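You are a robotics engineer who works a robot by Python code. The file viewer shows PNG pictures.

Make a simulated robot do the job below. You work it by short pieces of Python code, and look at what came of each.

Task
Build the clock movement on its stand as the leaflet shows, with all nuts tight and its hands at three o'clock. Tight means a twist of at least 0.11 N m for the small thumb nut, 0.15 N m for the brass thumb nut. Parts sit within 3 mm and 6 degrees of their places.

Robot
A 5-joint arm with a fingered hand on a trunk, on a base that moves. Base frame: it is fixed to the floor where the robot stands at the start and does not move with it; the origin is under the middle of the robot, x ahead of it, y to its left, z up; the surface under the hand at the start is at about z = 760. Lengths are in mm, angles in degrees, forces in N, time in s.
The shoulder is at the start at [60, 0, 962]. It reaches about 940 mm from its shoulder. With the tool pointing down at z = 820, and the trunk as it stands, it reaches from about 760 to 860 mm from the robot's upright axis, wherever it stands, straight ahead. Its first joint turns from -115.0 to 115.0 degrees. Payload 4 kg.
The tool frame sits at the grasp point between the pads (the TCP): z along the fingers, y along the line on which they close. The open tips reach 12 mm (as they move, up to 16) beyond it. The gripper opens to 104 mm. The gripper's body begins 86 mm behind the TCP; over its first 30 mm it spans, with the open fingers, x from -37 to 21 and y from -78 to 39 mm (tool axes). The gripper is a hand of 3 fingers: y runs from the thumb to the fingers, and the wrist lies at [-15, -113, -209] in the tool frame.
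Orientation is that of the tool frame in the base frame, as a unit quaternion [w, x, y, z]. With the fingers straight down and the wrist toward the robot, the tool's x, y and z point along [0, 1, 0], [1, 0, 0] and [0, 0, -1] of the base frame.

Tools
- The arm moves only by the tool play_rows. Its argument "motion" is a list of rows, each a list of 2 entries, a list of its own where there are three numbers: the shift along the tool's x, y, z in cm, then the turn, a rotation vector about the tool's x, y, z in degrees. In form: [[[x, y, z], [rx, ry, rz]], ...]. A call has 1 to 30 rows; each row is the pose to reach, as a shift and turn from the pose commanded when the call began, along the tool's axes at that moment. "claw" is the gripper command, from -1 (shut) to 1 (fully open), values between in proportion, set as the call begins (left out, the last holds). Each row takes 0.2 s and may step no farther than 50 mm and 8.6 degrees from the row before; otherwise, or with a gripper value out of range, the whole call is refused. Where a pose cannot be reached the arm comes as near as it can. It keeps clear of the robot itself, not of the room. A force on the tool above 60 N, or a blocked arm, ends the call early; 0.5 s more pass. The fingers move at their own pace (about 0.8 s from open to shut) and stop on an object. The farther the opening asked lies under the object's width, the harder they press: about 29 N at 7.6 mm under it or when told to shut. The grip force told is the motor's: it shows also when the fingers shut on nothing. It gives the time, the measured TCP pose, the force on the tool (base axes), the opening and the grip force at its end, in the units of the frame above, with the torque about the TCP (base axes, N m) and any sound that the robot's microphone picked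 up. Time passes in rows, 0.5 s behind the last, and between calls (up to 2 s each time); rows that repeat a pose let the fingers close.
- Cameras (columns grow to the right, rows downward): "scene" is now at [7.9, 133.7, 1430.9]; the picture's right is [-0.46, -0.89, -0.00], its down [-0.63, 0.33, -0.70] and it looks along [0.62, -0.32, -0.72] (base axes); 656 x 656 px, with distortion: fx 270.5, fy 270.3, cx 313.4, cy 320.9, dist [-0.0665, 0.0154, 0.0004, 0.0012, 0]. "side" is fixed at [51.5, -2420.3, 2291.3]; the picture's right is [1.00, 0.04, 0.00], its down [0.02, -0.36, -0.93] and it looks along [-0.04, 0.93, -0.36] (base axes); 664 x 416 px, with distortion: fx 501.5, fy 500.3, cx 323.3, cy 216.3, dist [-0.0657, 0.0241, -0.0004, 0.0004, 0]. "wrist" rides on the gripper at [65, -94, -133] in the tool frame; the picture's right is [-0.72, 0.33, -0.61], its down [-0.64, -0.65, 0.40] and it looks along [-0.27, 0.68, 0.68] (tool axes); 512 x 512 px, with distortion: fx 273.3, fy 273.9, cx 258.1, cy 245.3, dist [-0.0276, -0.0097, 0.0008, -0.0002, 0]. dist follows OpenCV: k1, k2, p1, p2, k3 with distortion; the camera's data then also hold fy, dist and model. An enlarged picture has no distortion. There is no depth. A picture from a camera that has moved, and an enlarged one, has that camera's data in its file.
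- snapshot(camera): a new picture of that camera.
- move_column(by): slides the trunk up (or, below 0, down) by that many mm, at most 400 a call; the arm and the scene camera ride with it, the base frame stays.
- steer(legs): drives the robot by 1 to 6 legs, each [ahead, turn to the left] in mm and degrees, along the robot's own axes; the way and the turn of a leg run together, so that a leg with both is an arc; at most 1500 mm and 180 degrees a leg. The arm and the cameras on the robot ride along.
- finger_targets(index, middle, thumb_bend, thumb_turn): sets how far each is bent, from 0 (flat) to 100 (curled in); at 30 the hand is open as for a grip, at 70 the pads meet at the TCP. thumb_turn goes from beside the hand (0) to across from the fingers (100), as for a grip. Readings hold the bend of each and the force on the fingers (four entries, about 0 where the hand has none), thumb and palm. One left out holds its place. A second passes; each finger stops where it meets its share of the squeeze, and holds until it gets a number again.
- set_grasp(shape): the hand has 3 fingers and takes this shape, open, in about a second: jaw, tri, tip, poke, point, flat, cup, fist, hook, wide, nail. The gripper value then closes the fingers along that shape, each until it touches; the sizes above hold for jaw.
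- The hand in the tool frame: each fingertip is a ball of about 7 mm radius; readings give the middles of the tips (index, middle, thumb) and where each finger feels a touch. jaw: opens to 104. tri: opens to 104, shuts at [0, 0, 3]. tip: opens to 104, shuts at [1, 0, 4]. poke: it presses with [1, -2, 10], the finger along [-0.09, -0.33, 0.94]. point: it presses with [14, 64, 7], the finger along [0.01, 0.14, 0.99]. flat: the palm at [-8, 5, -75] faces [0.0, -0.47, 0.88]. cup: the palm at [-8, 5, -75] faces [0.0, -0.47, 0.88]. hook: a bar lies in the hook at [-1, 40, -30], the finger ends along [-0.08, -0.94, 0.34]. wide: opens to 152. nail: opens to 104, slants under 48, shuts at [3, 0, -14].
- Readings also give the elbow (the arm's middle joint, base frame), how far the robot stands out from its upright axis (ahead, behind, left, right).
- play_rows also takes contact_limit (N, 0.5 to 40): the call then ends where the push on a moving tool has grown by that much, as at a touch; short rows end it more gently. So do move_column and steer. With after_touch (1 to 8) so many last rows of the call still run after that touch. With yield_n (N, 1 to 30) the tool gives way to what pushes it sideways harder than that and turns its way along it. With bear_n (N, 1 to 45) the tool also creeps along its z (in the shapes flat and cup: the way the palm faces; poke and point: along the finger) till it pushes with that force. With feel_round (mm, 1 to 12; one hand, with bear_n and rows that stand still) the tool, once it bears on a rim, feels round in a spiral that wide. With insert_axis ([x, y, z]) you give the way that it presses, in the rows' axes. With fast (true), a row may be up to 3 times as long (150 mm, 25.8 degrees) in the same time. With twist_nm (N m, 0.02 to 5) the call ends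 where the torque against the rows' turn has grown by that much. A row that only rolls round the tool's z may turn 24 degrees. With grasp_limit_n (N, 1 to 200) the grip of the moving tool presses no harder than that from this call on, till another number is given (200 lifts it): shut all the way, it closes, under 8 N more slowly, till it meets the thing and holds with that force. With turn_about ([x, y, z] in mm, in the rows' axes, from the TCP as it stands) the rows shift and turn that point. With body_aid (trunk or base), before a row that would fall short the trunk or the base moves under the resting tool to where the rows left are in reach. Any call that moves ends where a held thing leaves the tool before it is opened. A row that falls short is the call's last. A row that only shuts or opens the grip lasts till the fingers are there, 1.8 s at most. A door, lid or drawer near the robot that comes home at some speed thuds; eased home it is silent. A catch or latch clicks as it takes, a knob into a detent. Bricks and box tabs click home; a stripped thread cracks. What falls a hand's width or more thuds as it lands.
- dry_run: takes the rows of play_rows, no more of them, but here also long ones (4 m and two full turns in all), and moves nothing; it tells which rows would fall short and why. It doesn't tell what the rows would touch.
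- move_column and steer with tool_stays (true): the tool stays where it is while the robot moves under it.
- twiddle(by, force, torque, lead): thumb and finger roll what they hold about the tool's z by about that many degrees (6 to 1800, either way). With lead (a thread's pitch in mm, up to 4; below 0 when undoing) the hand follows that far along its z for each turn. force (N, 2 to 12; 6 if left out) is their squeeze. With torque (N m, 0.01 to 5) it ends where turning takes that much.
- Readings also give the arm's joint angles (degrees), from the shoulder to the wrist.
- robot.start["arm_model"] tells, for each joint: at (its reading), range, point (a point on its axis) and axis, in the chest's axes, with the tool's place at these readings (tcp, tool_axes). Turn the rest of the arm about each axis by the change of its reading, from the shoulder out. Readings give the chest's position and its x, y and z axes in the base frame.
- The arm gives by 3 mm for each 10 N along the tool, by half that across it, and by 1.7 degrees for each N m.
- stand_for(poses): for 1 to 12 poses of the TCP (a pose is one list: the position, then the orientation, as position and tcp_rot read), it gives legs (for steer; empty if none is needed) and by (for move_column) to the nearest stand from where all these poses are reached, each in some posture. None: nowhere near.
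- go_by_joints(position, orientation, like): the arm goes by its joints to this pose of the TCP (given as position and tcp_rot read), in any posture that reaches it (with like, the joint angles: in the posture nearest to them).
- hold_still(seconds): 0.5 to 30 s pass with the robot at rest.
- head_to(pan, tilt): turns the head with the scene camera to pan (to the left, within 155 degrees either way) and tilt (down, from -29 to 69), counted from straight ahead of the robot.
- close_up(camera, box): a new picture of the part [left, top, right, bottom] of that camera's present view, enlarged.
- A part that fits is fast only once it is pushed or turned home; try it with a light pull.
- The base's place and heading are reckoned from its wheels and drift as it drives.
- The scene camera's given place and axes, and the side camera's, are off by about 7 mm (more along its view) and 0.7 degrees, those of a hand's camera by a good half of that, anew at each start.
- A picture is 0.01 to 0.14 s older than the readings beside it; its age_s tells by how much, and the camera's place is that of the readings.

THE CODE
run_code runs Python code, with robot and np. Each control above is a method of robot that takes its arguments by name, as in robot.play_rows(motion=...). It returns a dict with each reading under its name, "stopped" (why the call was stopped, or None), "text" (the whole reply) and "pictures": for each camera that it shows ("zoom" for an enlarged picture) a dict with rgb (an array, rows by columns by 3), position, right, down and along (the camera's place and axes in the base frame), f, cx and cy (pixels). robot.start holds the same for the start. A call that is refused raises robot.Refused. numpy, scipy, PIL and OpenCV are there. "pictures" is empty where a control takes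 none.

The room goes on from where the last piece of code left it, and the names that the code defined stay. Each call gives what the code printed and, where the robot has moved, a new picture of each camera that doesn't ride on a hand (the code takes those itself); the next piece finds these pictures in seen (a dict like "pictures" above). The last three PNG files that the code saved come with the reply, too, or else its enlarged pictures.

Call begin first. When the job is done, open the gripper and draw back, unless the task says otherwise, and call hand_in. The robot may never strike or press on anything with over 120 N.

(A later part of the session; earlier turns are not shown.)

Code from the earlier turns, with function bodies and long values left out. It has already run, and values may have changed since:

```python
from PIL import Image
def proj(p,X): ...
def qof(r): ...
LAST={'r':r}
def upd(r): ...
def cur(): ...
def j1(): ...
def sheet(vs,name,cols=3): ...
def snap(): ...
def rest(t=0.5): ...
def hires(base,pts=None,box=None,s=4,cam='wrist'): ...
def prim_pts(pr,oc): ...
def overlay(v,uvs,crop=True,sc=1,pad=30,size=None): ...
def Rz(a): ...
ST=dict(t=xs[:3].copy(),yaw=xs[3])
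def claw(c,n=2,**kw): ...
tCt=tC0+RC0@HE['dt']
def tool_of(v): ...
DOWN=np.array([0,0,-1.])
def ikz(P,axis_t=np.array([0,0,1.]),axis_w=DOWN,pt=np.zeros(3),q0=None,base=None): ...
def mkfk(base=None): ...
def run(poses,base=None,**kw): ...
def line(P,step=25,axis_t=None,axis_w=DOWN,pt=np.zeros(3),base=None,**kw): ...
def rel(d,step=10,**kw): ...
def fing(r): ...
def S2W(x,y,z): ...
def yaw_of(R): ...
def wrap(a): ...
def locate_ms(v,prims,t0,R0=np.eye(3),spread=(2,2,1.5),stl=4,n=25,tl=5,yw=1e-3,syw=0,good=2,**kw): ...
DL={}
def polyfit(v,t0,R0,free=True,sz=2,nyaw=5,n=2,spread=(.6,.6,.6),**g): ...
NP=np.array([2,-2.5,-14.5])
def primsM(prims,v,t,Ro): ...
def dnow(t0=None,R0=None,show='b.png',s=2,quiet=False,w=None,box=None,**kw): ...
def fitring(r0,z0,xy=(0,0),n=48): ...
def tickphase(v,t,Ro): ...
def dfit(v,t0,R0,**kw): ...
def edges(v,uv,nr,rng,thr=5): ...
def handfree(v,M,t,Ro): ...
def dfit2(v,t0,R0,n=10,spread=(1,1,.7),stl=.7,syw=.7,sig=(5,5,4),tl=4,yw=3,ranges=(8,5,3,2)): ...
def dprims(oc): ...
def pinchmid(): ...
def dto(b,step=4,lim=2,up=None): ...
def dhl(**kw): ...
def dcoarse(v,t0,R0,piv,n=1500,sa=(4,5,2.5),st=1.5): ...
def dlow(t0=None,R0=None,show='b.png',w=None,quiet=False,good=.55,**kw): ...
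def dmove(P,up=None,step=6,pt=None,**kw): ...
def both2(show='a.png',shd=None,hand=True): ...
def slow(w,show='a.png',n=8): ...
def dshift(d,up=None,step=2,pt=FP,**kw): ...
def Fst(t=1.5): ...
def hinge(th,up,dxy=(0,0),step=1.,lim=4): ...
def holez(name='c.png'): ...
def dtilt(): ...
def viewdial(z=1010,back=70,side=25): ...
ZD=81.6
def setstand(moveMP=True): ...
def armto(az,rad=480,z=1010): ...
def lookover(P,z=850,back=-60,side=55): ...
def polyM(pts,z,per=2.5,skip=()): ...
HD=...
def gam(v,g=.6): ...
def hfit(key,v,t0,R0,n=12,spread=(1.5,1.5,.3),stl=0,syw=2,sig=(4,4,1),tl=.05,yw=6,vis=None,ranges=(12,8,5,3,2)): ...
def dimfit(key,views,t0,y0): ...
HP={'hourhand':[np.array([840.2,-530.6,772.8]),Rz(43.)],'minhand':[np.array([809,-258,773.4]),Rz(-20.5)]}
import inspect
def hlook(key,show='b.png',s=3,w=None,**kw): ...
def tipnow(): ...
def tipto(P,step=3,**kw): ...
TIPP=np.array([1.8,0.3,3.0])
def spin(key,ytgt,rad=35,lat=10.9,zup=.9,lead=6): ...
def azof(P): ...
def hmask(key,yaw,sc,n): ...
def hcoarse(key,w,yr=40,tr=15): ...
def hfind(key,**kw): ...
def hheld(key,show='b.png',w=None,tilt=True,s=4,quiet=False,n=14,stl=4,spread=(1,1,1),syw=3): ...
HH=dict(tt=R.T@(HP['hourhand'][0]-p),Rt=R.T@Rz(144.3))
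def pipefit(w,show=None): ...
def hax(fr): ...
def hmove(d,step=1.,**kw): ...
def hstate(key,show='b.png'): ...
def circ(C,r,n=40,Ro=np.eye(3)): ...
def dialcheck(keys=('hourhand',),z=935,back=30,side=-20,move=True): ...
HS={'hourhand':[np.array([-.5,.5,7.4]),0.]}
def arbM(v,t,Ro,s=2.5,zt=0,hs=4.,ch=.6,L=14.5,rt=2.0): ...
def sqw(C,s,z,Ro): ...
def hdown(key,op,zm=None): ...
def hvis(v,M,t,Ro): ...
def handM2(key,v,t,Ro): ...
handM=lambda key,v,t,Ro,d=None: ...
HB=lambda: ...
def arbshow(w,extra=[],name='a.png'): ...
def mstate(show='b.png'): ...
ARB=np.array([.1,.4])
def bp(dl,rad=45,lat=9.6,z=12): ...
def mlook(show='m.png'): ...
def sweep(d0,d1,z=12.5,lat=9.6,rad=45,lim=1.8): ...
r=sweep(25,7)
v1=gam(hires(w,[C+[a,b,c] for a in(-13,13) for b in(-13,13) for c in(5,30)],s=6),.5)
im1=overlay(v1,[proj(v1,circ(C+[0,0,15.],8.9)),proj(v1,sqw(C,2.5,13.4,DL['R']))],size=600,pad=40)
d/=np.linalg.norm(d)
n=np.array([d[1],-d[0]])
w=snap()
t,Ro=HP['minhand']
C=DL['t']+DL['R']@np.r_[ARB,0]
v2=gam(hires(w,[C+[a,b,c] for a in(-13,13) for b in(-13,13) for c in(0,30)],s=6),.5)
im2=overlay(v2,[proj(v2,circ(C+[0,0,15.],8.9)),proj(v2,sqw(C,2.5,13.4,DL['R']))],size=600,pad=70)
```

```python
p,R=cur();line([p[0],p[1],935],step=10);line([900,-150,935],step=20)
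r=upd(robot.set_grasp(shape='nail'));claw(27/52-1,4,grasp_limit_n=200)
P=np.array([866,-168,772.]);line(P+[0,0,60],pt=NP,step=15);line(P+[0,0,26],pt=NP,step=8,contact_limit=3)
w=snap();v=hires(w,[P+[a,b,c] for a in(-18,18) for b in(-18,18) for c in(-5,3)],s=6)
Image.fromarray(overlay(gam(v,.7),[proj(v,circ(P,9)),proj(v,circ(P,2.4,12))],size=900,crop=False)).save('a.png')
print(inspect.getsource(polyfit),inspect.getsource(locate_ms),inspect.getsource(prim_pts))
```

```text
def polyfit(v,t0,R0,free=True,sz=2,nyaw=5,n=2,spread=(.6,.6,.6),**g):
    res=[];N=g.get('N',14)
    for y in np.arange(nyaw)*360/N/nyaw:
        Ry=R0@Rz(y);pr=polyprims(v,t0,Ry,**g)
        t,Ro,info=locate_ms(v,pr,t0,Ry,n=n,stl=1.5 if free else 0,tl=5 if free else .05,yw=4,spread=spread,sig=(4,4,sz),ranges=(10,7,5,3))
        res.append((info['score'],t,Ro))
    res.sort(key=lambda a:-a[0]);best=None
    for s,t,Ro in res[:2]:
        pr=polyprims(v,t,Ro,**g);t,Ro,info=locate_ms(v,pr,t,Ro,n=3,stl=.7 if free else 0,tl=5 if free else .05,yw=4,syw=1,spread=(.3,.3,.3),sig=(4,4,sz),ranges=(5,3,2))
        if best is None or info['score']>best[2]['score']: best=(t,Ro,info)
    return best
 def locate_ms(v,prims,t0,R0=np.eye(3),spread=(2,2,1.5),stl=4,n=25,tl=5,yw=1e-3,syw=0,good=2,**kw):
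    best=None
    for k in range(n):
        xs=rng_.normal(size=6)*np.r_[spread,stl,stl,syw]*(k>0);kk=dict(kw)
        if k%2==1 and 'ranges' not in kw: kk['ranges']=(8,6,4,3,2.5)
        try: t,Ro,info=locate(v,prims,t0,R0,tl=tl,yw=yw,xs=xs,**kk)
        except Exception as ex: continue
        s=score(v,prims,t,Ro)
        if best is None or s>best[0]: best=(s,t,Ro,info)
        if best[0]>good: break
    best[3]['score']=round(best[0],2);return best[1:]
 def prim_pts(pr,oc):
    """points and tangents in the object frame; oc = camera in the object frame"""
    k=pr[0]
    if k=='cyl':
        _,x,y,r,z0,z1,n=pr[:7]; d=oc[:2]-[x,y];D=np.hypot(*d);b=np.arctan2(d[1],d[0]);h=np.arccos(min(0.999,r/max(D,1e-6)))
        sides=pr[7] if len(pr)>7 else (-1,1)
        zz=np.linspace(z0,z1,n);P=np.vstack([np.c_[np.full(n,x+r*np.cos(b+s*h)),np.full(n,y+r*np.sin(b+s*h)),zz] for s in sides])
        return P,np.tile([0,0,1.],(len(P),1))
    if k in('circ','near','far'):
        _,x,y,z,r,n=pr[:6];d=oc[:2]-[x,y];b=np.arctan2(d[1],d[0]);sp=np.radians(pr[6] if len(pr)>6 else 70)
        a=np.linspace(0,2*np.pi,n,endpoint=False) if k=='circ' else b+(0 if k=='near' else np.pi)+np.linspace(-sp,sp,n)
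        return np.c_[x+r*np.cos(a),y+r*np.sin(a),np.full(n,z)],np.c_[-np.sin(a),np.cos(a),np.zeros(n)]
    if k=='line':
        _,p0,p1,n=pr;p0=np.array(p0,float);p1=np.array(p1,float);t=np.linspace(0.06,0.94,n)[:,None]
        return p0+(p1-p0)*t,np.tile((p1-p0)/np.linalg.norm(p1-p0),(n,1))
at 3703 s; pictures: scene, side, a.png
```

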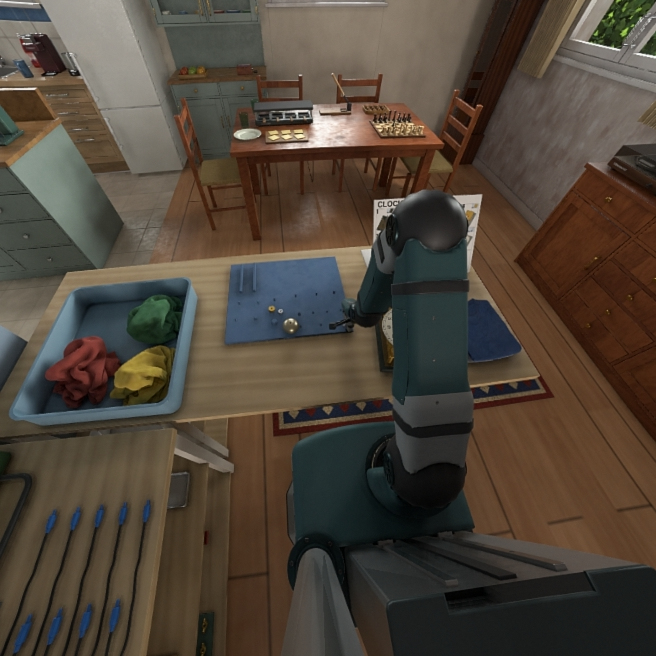

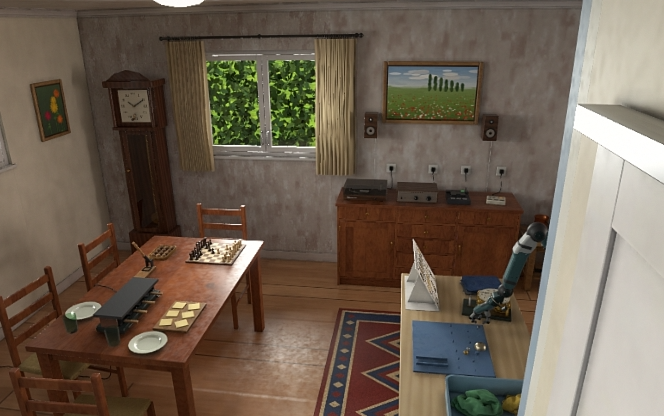

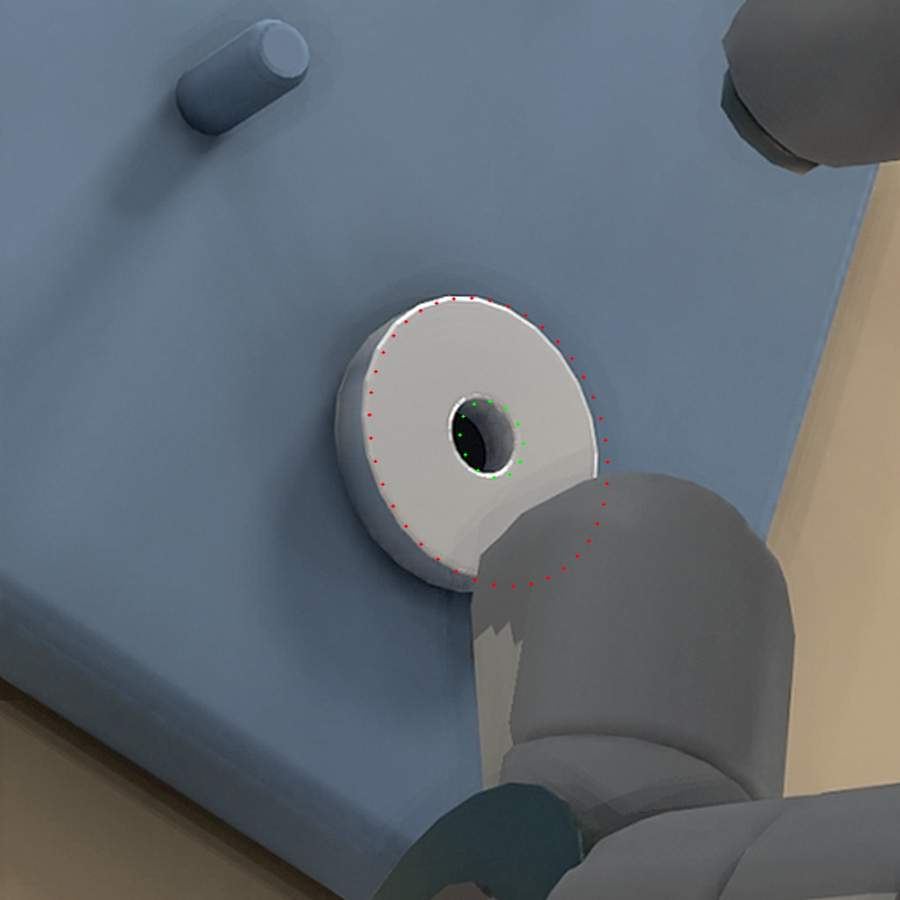

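View /workdir/runs/start0/leafR2.jpg

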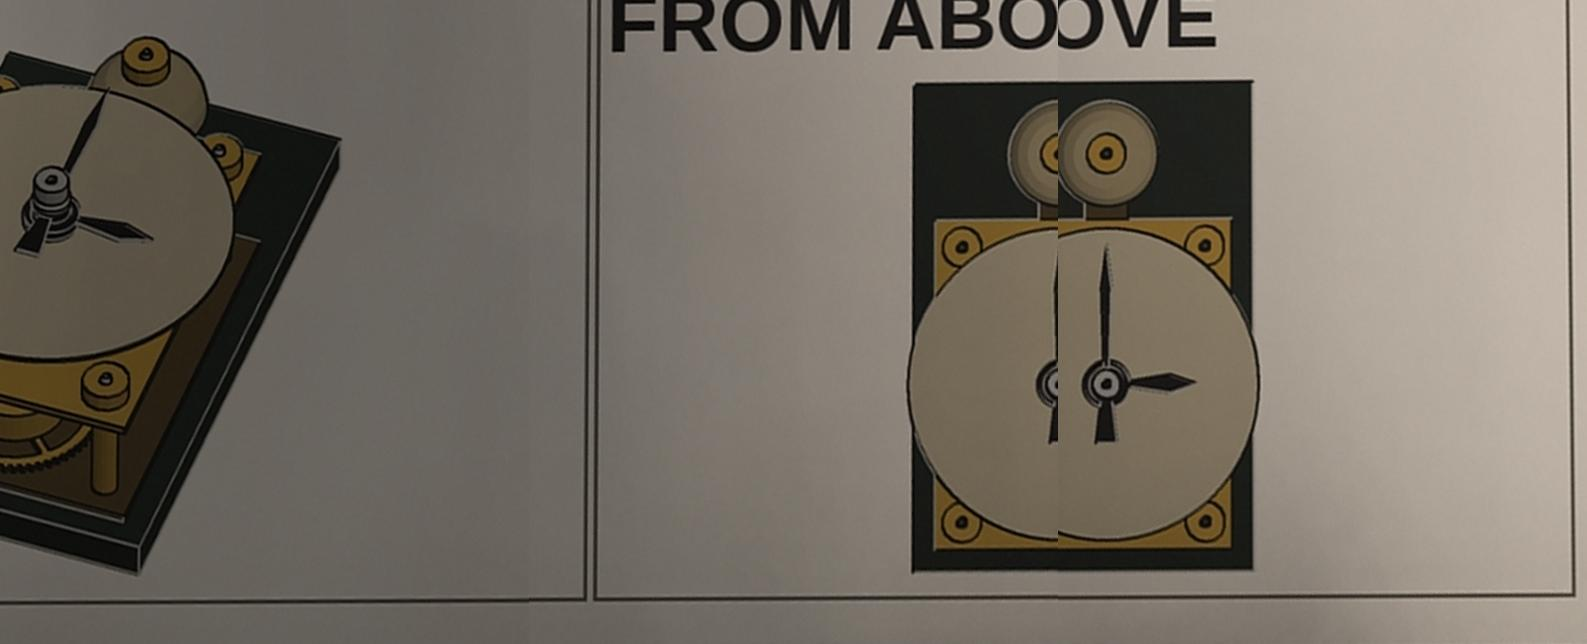

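View /workdir/runs/start0/leafL2.jpg

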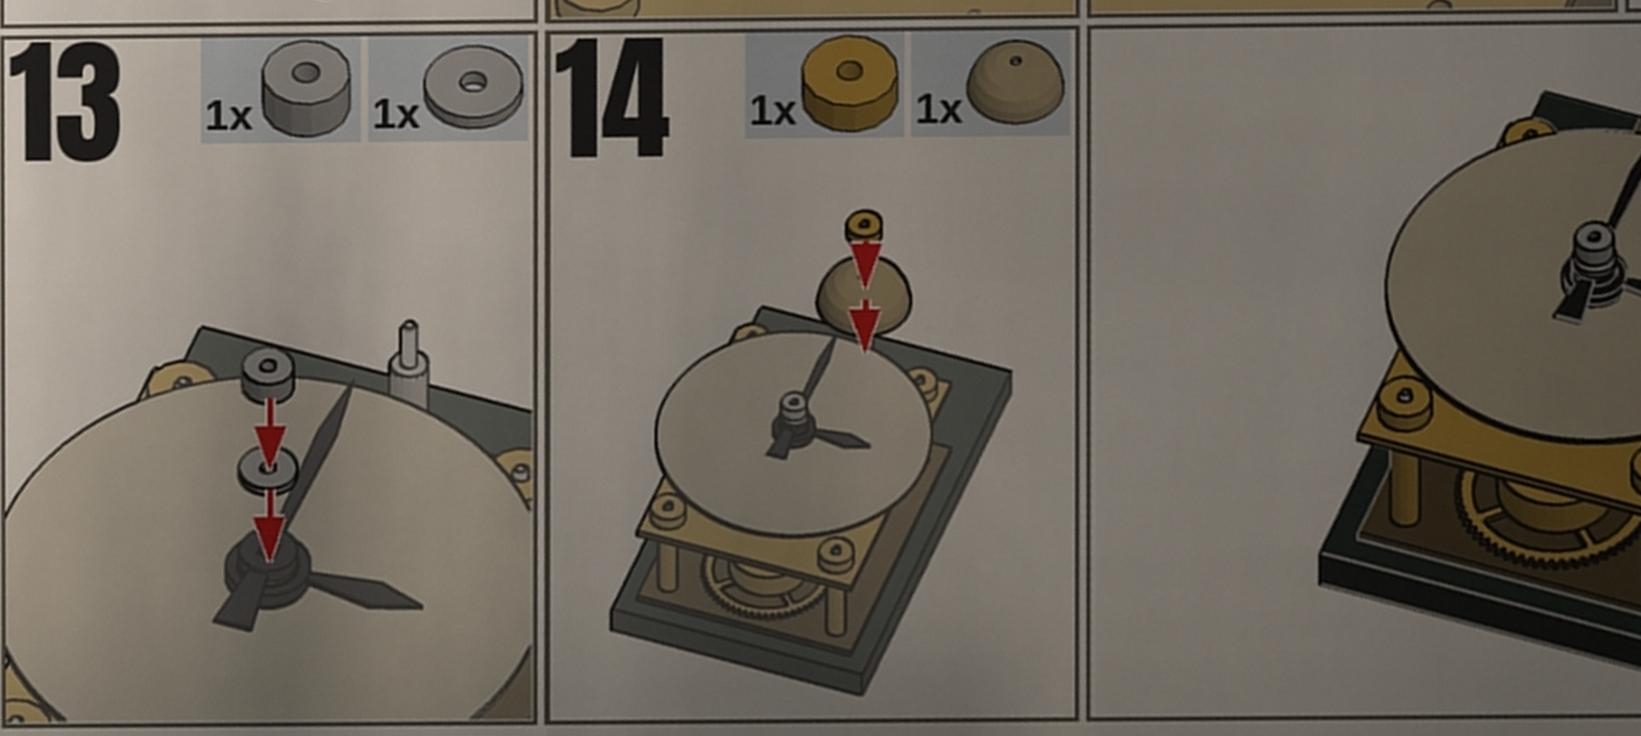

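```python
HD['washer']=dict(R=9.,ri=2.4,h=3.5,pts=[(9,0),(0,9),(-9,0),(0,-9),(6,6)])
def discM(d,v,t,Ro):
    R_=d['R'];return primsM([('far',0,0,-.25,R_-.08,26,88),('near',0,0,-d['h']+.25,R_-.08,20,78),('near',0,0,-.25,R_-.1,20,78),('circ',0,0,-.1,d['ri']+.1,14),('far',0,0,-d['h']+.2,d['ri'],6,35)],v,t,Ro)
def handM(key,v,t,Ro,d=None):
    return discM(HD[key],v,t,Ro) if key=='washer' else handM2(key,v,t,Ro)
for h in (2.5,3,3.5,4):
    HD['washer']['h']=h;HP['washer']=[np.array([865.8,-168.4,767.6+h]),np.eye(3)];print(h,end=' ');hlook('washer',w=w,s=6,vis=hvis,sig=(3,3,.4),syw=0,yw=.01,spread=(.6,.6,.2),show=None)
```

```text
2.5 washer [ 865.2 -168.   770.7] yaw 0.0 tilt [ 0. -0.] 0.526
3 washer [ 865.6 -168.3  771.3] yaw 0.0 tilt [ 0. -0.] 0.507
3.5 washer [ 865.5 -168.2  771.3] yaw 0.0 tilt [ 0. -0.] 0.744
4 washer [ 865.8 -168.4  771.7] yaw 0.0 tilt [ 0. -0.] 0.495
at 3703 s; pictures: 5934_zoom.png, 5935_zoom.png, 5936_zoom.png
```

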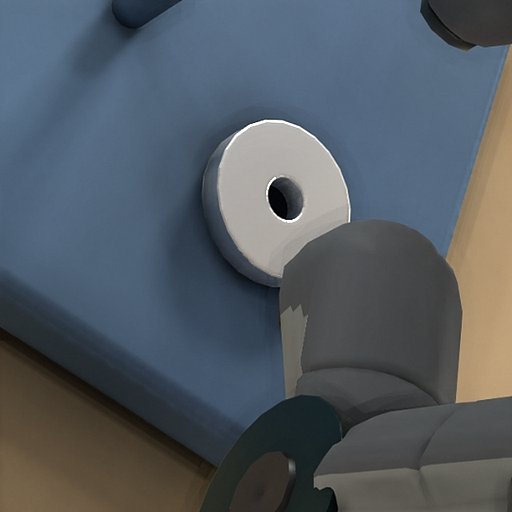

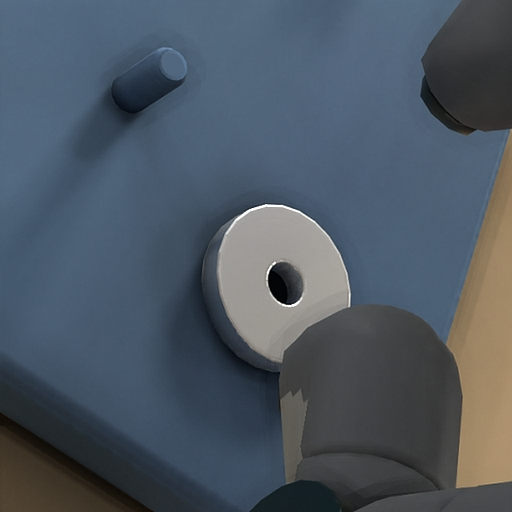

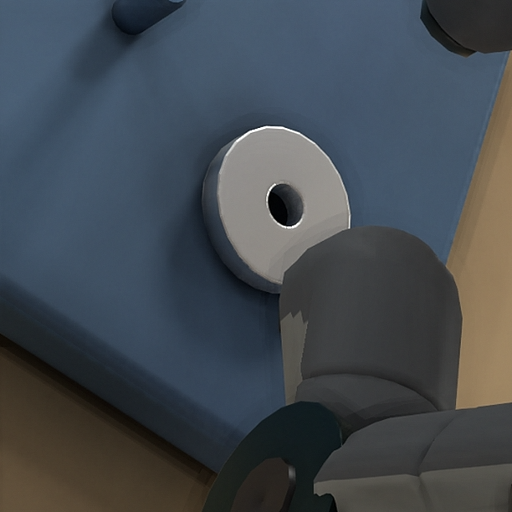

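```python
HD['washer']['h']=3.5;HP['washer']=[np.array([865.5,-168.2,771.3]),np.eye(3)]
hdown('washer',27)
r=claw(-1,7,grasp_limit_n=5,bear_n=3);fing(r);print(r['position'],r['stopped'])
HH['tt']=HH['tt']+[.5,-.5,0]
hheld('washer',show='a.png',spread=(1.2,1.5,.7),n=25,syw=0,s=6)
r=rel([0,0,8],step=4);fing(r);print(r['position'])
hheld('washer',spread=(1,1,1),n=25,syw=0,s=6)
```

```text
washer [ 864.4 -168.4  771.4] yaw -0.0 tilt [-0. -0.] 0.736
  in tool [ 1.7 -3.6 -0.6]
washer [ 864.3 -169.3  772.2] yaw 0.0 tilt [ 0. -0.] 0.749
  in tool [ 1.9  0.5 -7. ]
STOP: stopped in row 4: the force on the tool changed by as much as was asked; the commanded pose now lies on the row's line, as far along as the tool got
touch NP [ 864.5 -167.5  775.6]
  w 27.1 gf 0.0 ff [1.8, 0.0, 0.0, 0.1, 0.0, 0.1] tips [[2.2, 21.2, -14.8], [-8.8, -3.9, -46.8], [2.0, -20.9, -15.3]] F [-0.2, 0.7, 2.3] M [0.0, 0.02, -0.01] [('touch', [[6.4, 16.6, -7.0], None, None])]
washer [ 864.9 -168.5  771. ] yaw -0.0 tilt [-0. -0.] 0.79
  in tool [ 2.7 -2.5 -9.5]
  w 12.3 gf 4.3 ff [5.4, 0.0, 0.1, 0.0, 6.2, 0.0] tips [[3.5, 12.6, -12.6], [-8.4, -3.3, -56.2], [3.0, -14.5, -14.6]] F [0.1, 0.3, 3.9] M [0.02, 0.03, -0.01] [('touch', [[1.0, 8.3, -7.4], None, [2.3, -10.3, -8.9]])]
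[862.5, -166.0, 761.3] None
washer in tool [ 2.  -1.2 -8.6] world [ 864.1 -168.3  770.2] yaw -0.0 tilt [-0.3 -0.8] tilt in tool [1.  0.5] 0.652
  w 13.5 gf 2.5 ff [2.9, 0.0, 0.1, 0.0, 3.0, 0.0] tips [[3.8, 11.4, -14.2], [-8.4, -3.6, -54.6], [1.7, -16.3, -15.1]] F [-0.2, 0.5, -0.4] M [0.01, -0.03, 0.0] [('touch', [[1.4, 7.5, -8.0], None, [1.4, -10.5, -8.6]])]
[863.2, -165.9, 771.0]
washer in tool [ 1.3 -0.9 -7.6] world [ 863.7 -166.9  778.9] yaw 0.0 tilt [ 1.8 -0.8] tilt in tool [ 0.9 -1.7] 0.615
at 3713 s; pictures: scene, side, a.png, b.png
```

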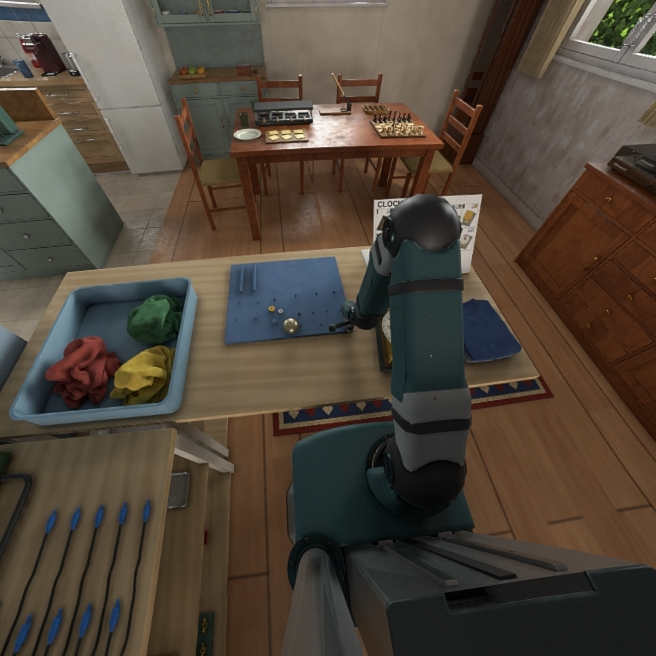

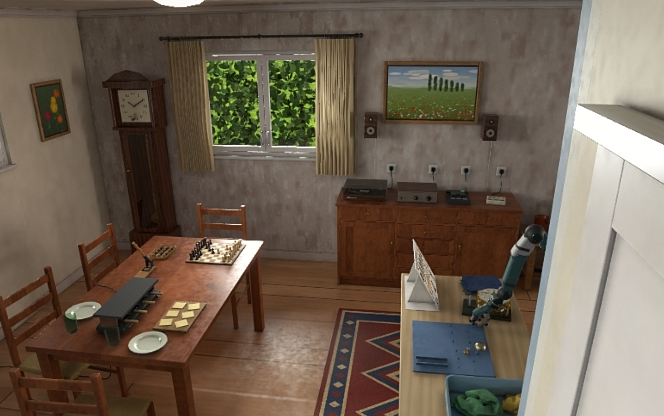

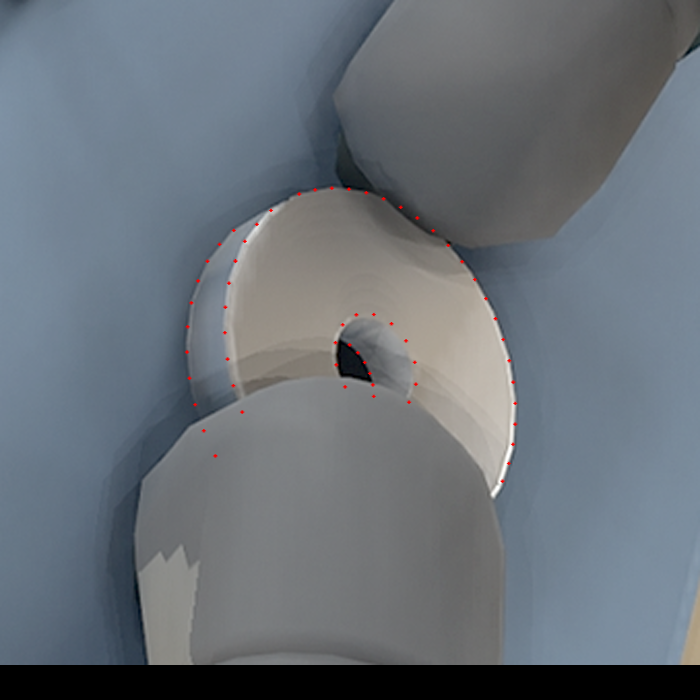

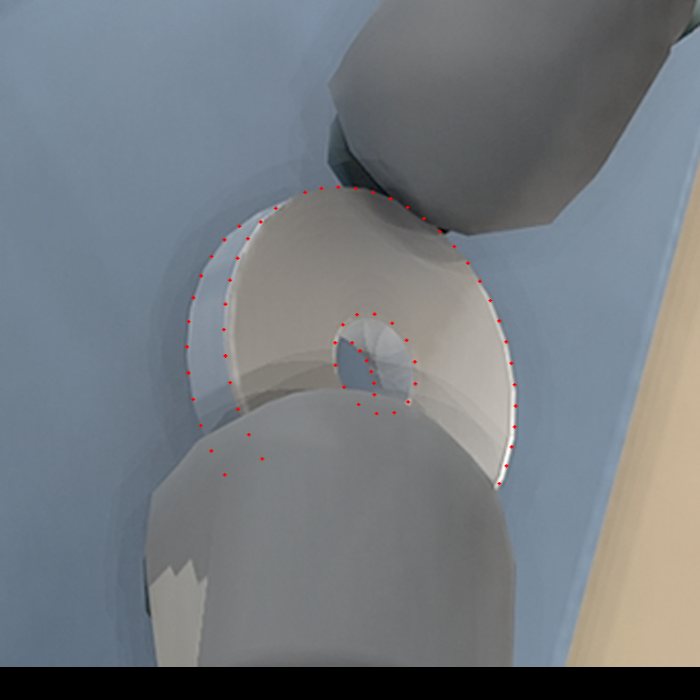

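```python
WK=dict(spread=(.6,.6,.6),n=16,stl=2,syw=0,s=6)
r=rest(4);fing(r);hheld('washer',show=None,**WK)
if HH['tt'][2]<-6.8 and r['grip_width']>9:
    p,R=cur();P=p+R@NP;line([P[0]+8,P[1],830],pt=NP,step=8);hheld('washer',show=None,**WK)
    line([885,-160,918],pt=NP,step=12)
    C=S2W(*ARB,110);line([C[0],C[1],913],pt=HH['tt'],step=12);w=snap();hheld('washer',w=w,**WK);fing(LAST['r'])
    dnow(S2W(0,0,ZD),Rz(ST['yaw']),w=w,show='a.png',n=12,spread=(1.5,1.5,1),stl=.3,syw=1,tl=1,sig=(10,10,3),ranges=(9,5,3,2))
    print('washer in dial',((HH['t']-DL['t'])@DL['R']).round(1))
```

```text
w 13.6 gf 3.0 ff [2.8, 0.0, 0.0, 0.0, 3.0, 0.0] tips [[3.8, 11.4, -14.2], [-9.1, -4.2, -54.6], [1.7, -16.3, -15.1]] F [-0.5, 0.2, 0.3] M [0.0, 0.0, -0.01] [('touch', [[1.0, 6.1, -7.8], None, [0.5, -11.4, -8.6]])]
washer in tool [ 1.3 -1.1 -7.8] world [ 863.8 -166.9  779. ] yaw 0.0 tilt [ 2.2 -0.8] tilt in tool [ 0.9 -2.1] 0.608
washer in tool [ 1.7 -1.9 -8.7] world [ 874.5 -167.9  822.6] yaw 0.3 tilt [2.4 1.2] tilt in tool [-1.3 -2.6] 0.548
washer in tool [ 1.5 -1.3 -7.9] world [952.6  10.4 910.8] yaw -24.7 tilt [0.5 2.6] tilt in tool [-2.3  0.7] 0.662
  w 11.5 gf 2.8 ff [3.9, 0.0, 0.0, 0.0, 3.9, 0.0] tips [[2.3, 13.0, -12.3], [-9.4, -4.6, -53.7], [1.7, -16.3, -15.1]] F [0.7, 0.6, -0.4] M [-0.03, 0.02, -0.02] [('touch', [[1.2, 7.9, -7.2], None, [0.7, -9.9, -8.0]])]
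dial [952.8  11.  866.1] yaw 83.8 tilt [0. 0.] 0.739 tips [[3.2, 13.9, 49.1], [8.9, -6.7, 90.4], [-5.5, -14.1, 51.8]]
washer in dial [-0.6  0.1 44.6]
at 3724 s; pictures: scene, side, b.png, a.png
```

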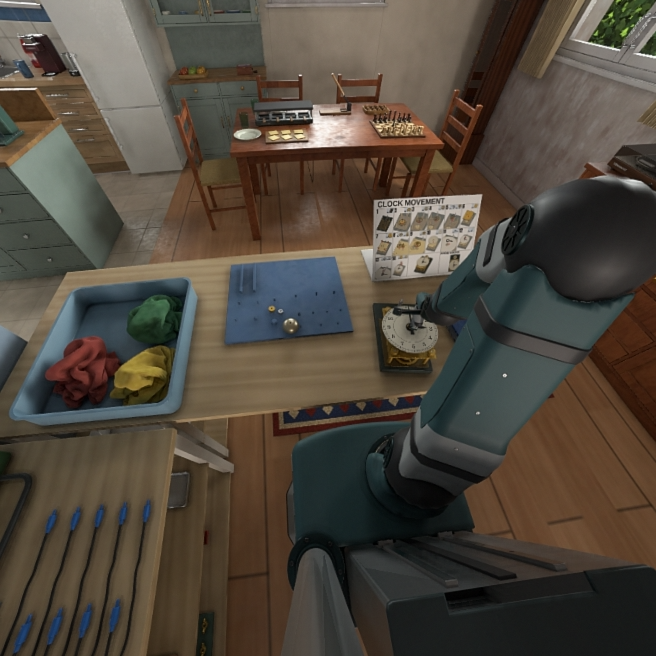

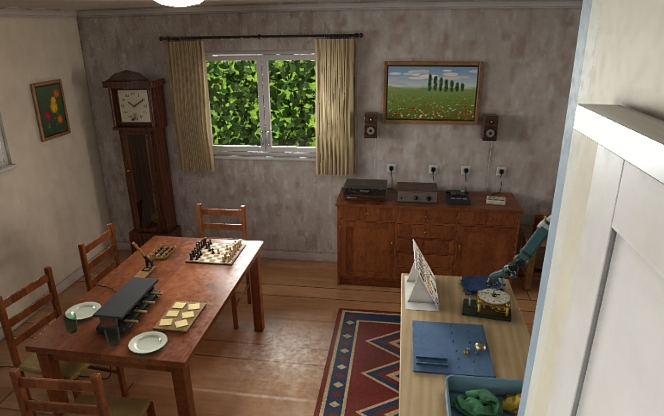

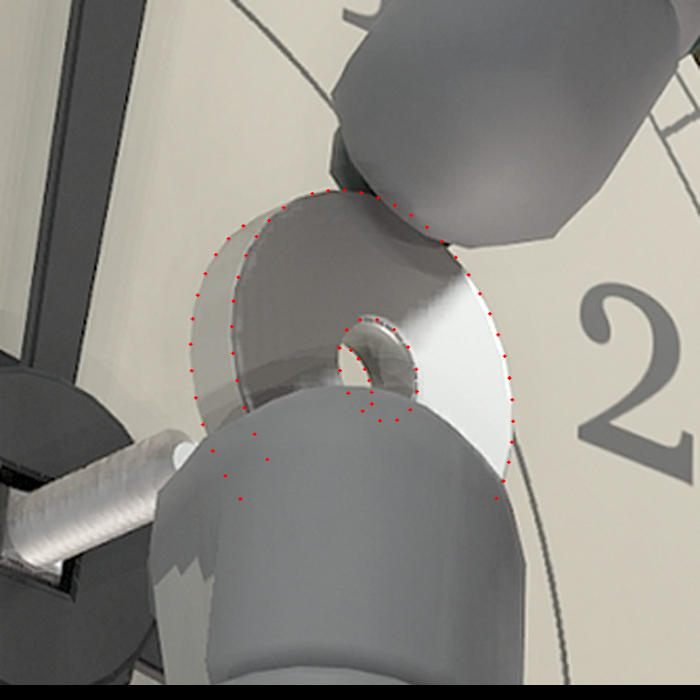

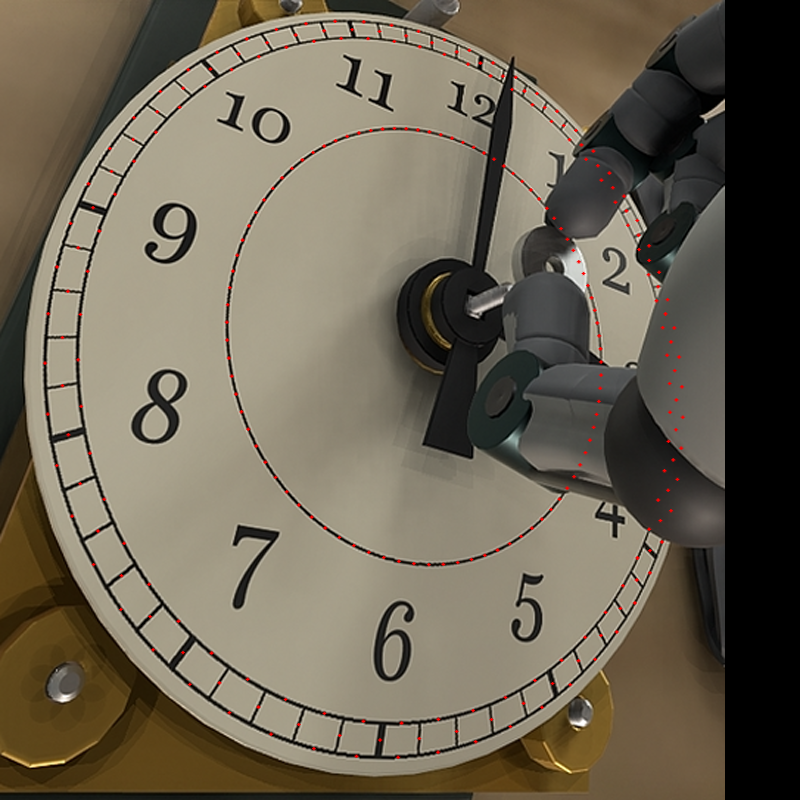

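```python
def wstate(show='b.png',key='washer'):
    w=snap();hheld(key,w=w,show=show,**WK);dnow(w=w,show=None,quiet=True,n=8,spread=(1,1,1),stl=.3,syw=1,tl=1,sig=(10,10,3),ranges=(9,5,3,2))
    p,R=tool_of(w);d=HH['tt']-tCt;tt=tCt+d*(WY-tCt[1])/d[1];b=p+R@tt-HD[key]['h']*HH['R'][:,2]
    e=(b-DL['t'])@DL['R']-np.r_[ARB,0];print('  bottom from arbor',e.round(1),'F',LAST['r']['ft_force'],LAST['r']['finger forces'])
    arbshow(w,[circ(HH['t'],2.5,14)]);return e
WY=-1.3;AXH=hax(.6)
e=wstate(None)
for i in range(4):
    hmove(DL['R']@(np.r_[-e[:2]*.85,30.5-e[2]]),step=2. if i==0 else 1,contact_limit=1.8);e=wstate()
    if np.hypot(*e[:2])<.45: break
```

```text
washer in tool [ 1.5 -1.3 -7.8] world [952.5  10.4 910.8] yaw -24.7 tilt [0.5 2.6] tilt in tool [-2.2  0.8] 0.66
  bottom from arbor [-0.9 -0.3 41.2] F [0.7, 0.6, -0.4] [3.9, 0.0, 0.0, 0.0, 3.9, 0.0]
washer in tool [ 1.5 -1.3 -7.8] world [952.   10.7 898.2] yaw -22.6 tilt [0.4 1.3] tilt in tool [-2.6  0.5] 0.643
  bottom from arbor [ 0.3 -0.2 30. ] F [0.0, -0.2, 0.7] [3.9, 0.0, 0.1, 0.0, 3.9, 0.0]
at 3725 s; pictures: scene, side, b.png, a.png
```

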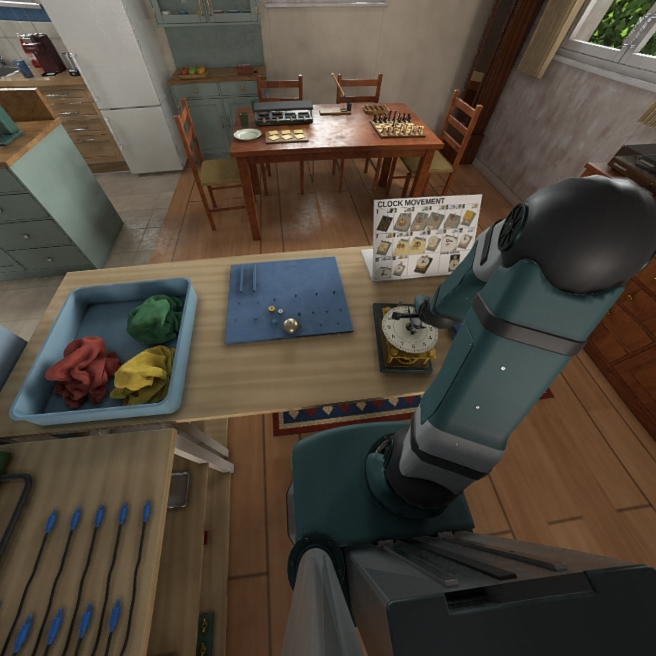

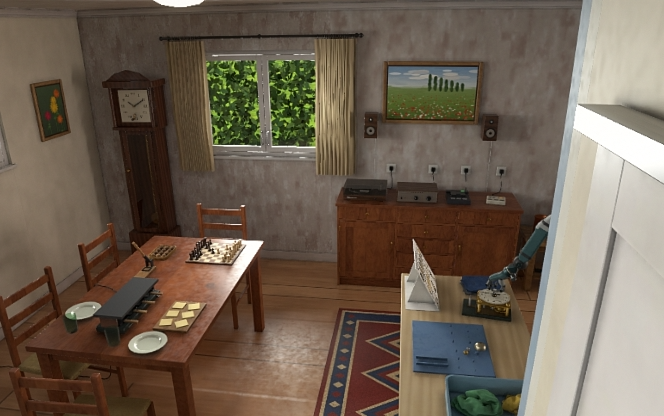

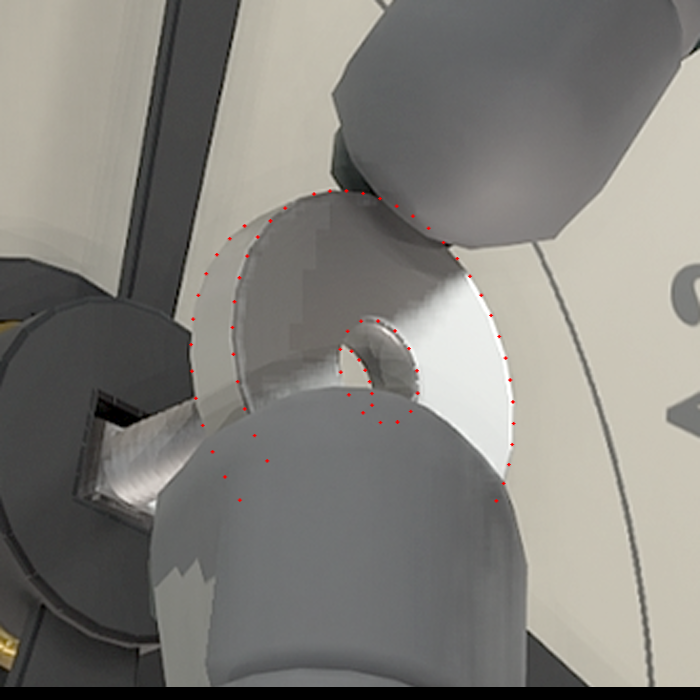

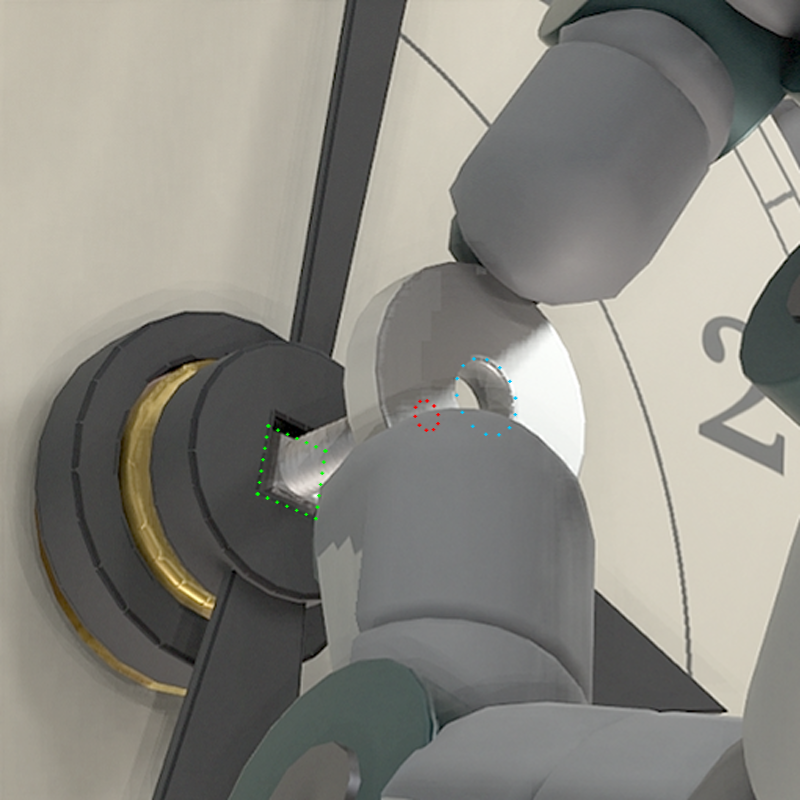

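```python
r=hmove([0,0,-7],step=.7,contact_limit=1.6);fing(r);e=wstate()
```

```text
STOP: stopped in row 10: the force on the tool changed by as much as was asked; the commanded pose now lies on the row's line, as far along as the tool got
  w 11.4 gf 3.1 ff [3.4, 0.0, 0.1, 0.0, 3.7, 0.0] tips [[2.8, 12.4, -12.5], [-9.4, -4.6, -53.7], [2.6, -14.3, -14.7]] F [-0.1, -0.3, 0.3] M [0.01, -0.06, 0.0] [('touch', [[1.0, 8.0, -7.6], None, [2.9, -10.4, -7.9]])]
washer in tool [ 2.  -1.2 -7.6] world [951.9  11.1 894.1] yaw -22.3 tilt [ 3.4 10.3] tilt in tool [-12.3   1. ] 0.617
  bottom from arbor [ 0.1  0.6 25.5] F [-0.1, -0.3, 0.3] [3.4, 0.0, 0.1, 0.0, 3.7, 0.0]
at 3728 s; pictures: scene, side, b.png, a.png
```

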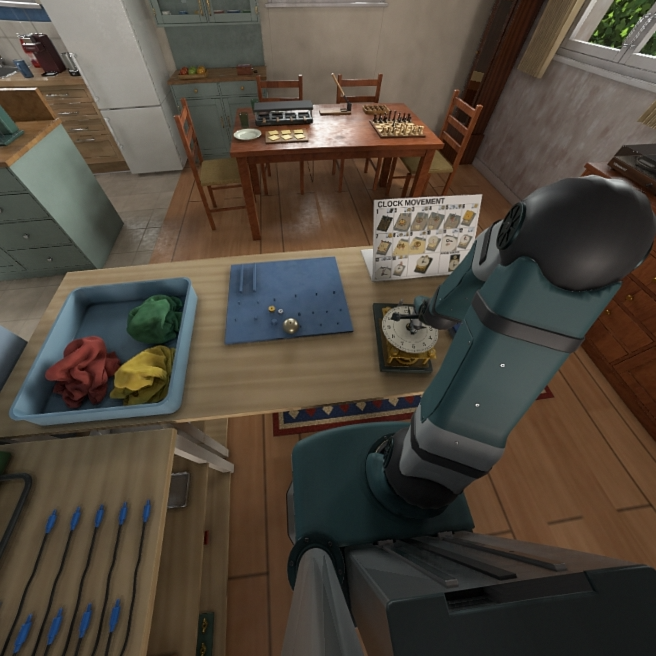

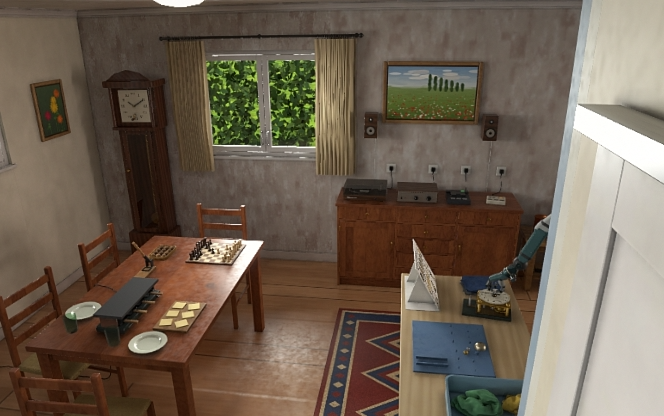

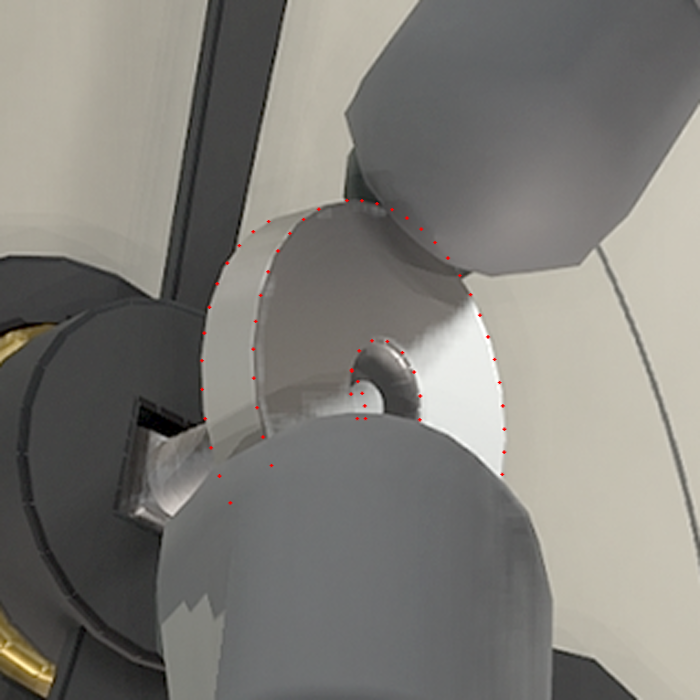

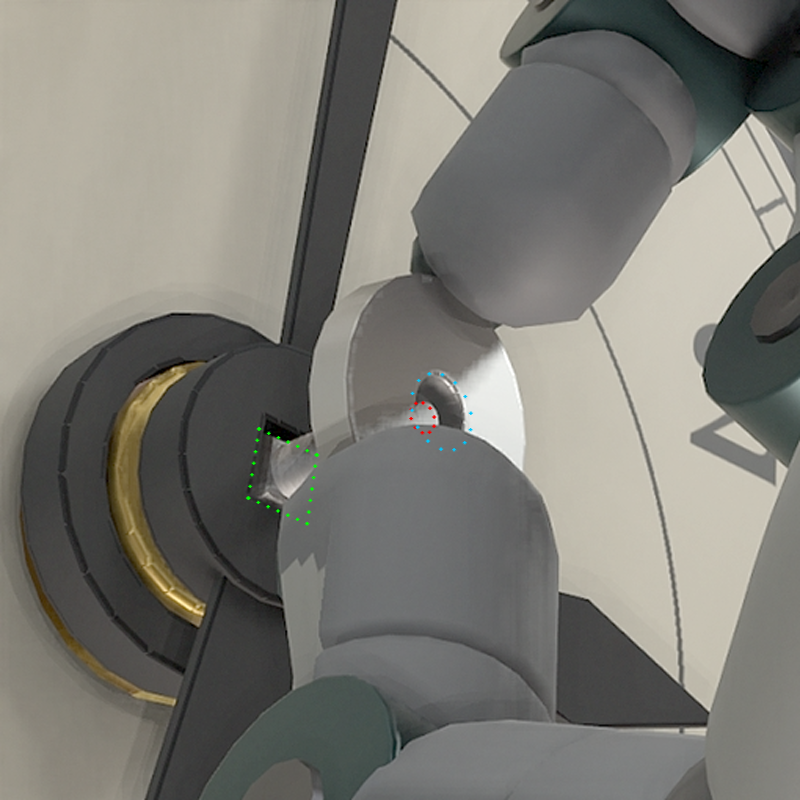

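```python
hmove(DL['R']@np.array([-.8,-.5,0]),step=.4,contact_limit=2.5);e=wstate()
r=hmove([0,0,-3.5],step=.5,contact_limit=1.8);fing(r);e=wstate()
```

```text
washer in tool [ 1.9 -1.  -7.4] world [951.7  10.  894.3] yaw -22.3 tilt [ 3.5 10.2] tilt in tool [-12.2   0.9] 0.653
  bottom from arbor [-0.4  0.6 25.2] F [0.1, 1.4, -0.9] [3.6, 0.0, 0.0, 0.1, 3.6, 0.0]
  w 11.4 gf 2.5 ff [3.7, 0.0, 0.0, 0.0, 3.3, 0.0] tips [[2.8, 12.4, -12.5], [-9.4, -4.6, -53.7], [2.6, -14.3, -14.7]] F [0.1, 1.0, 0.9] M [0.03, -0.03, 0.05] [('touch', [[0.9, 8.7, -7.2], None, [2.6, -9.7, -6.5]])]
washer in tool [ 2.3 -1.2 -7.7] world [951.9   9.5 890.3] yaw -22.3 tilt [-0.7  1.2] tilt in tool [-2.2  1.9] 0.635
  bottom from arbor [-0.6 -0.5 21.2] F [0.1, 1.0, 0.9] [3.7, 0.0, 0.0, 0.0, 3.3, 0.0]
at 3730 s; pictures: scene, side, b.png, a.png
```

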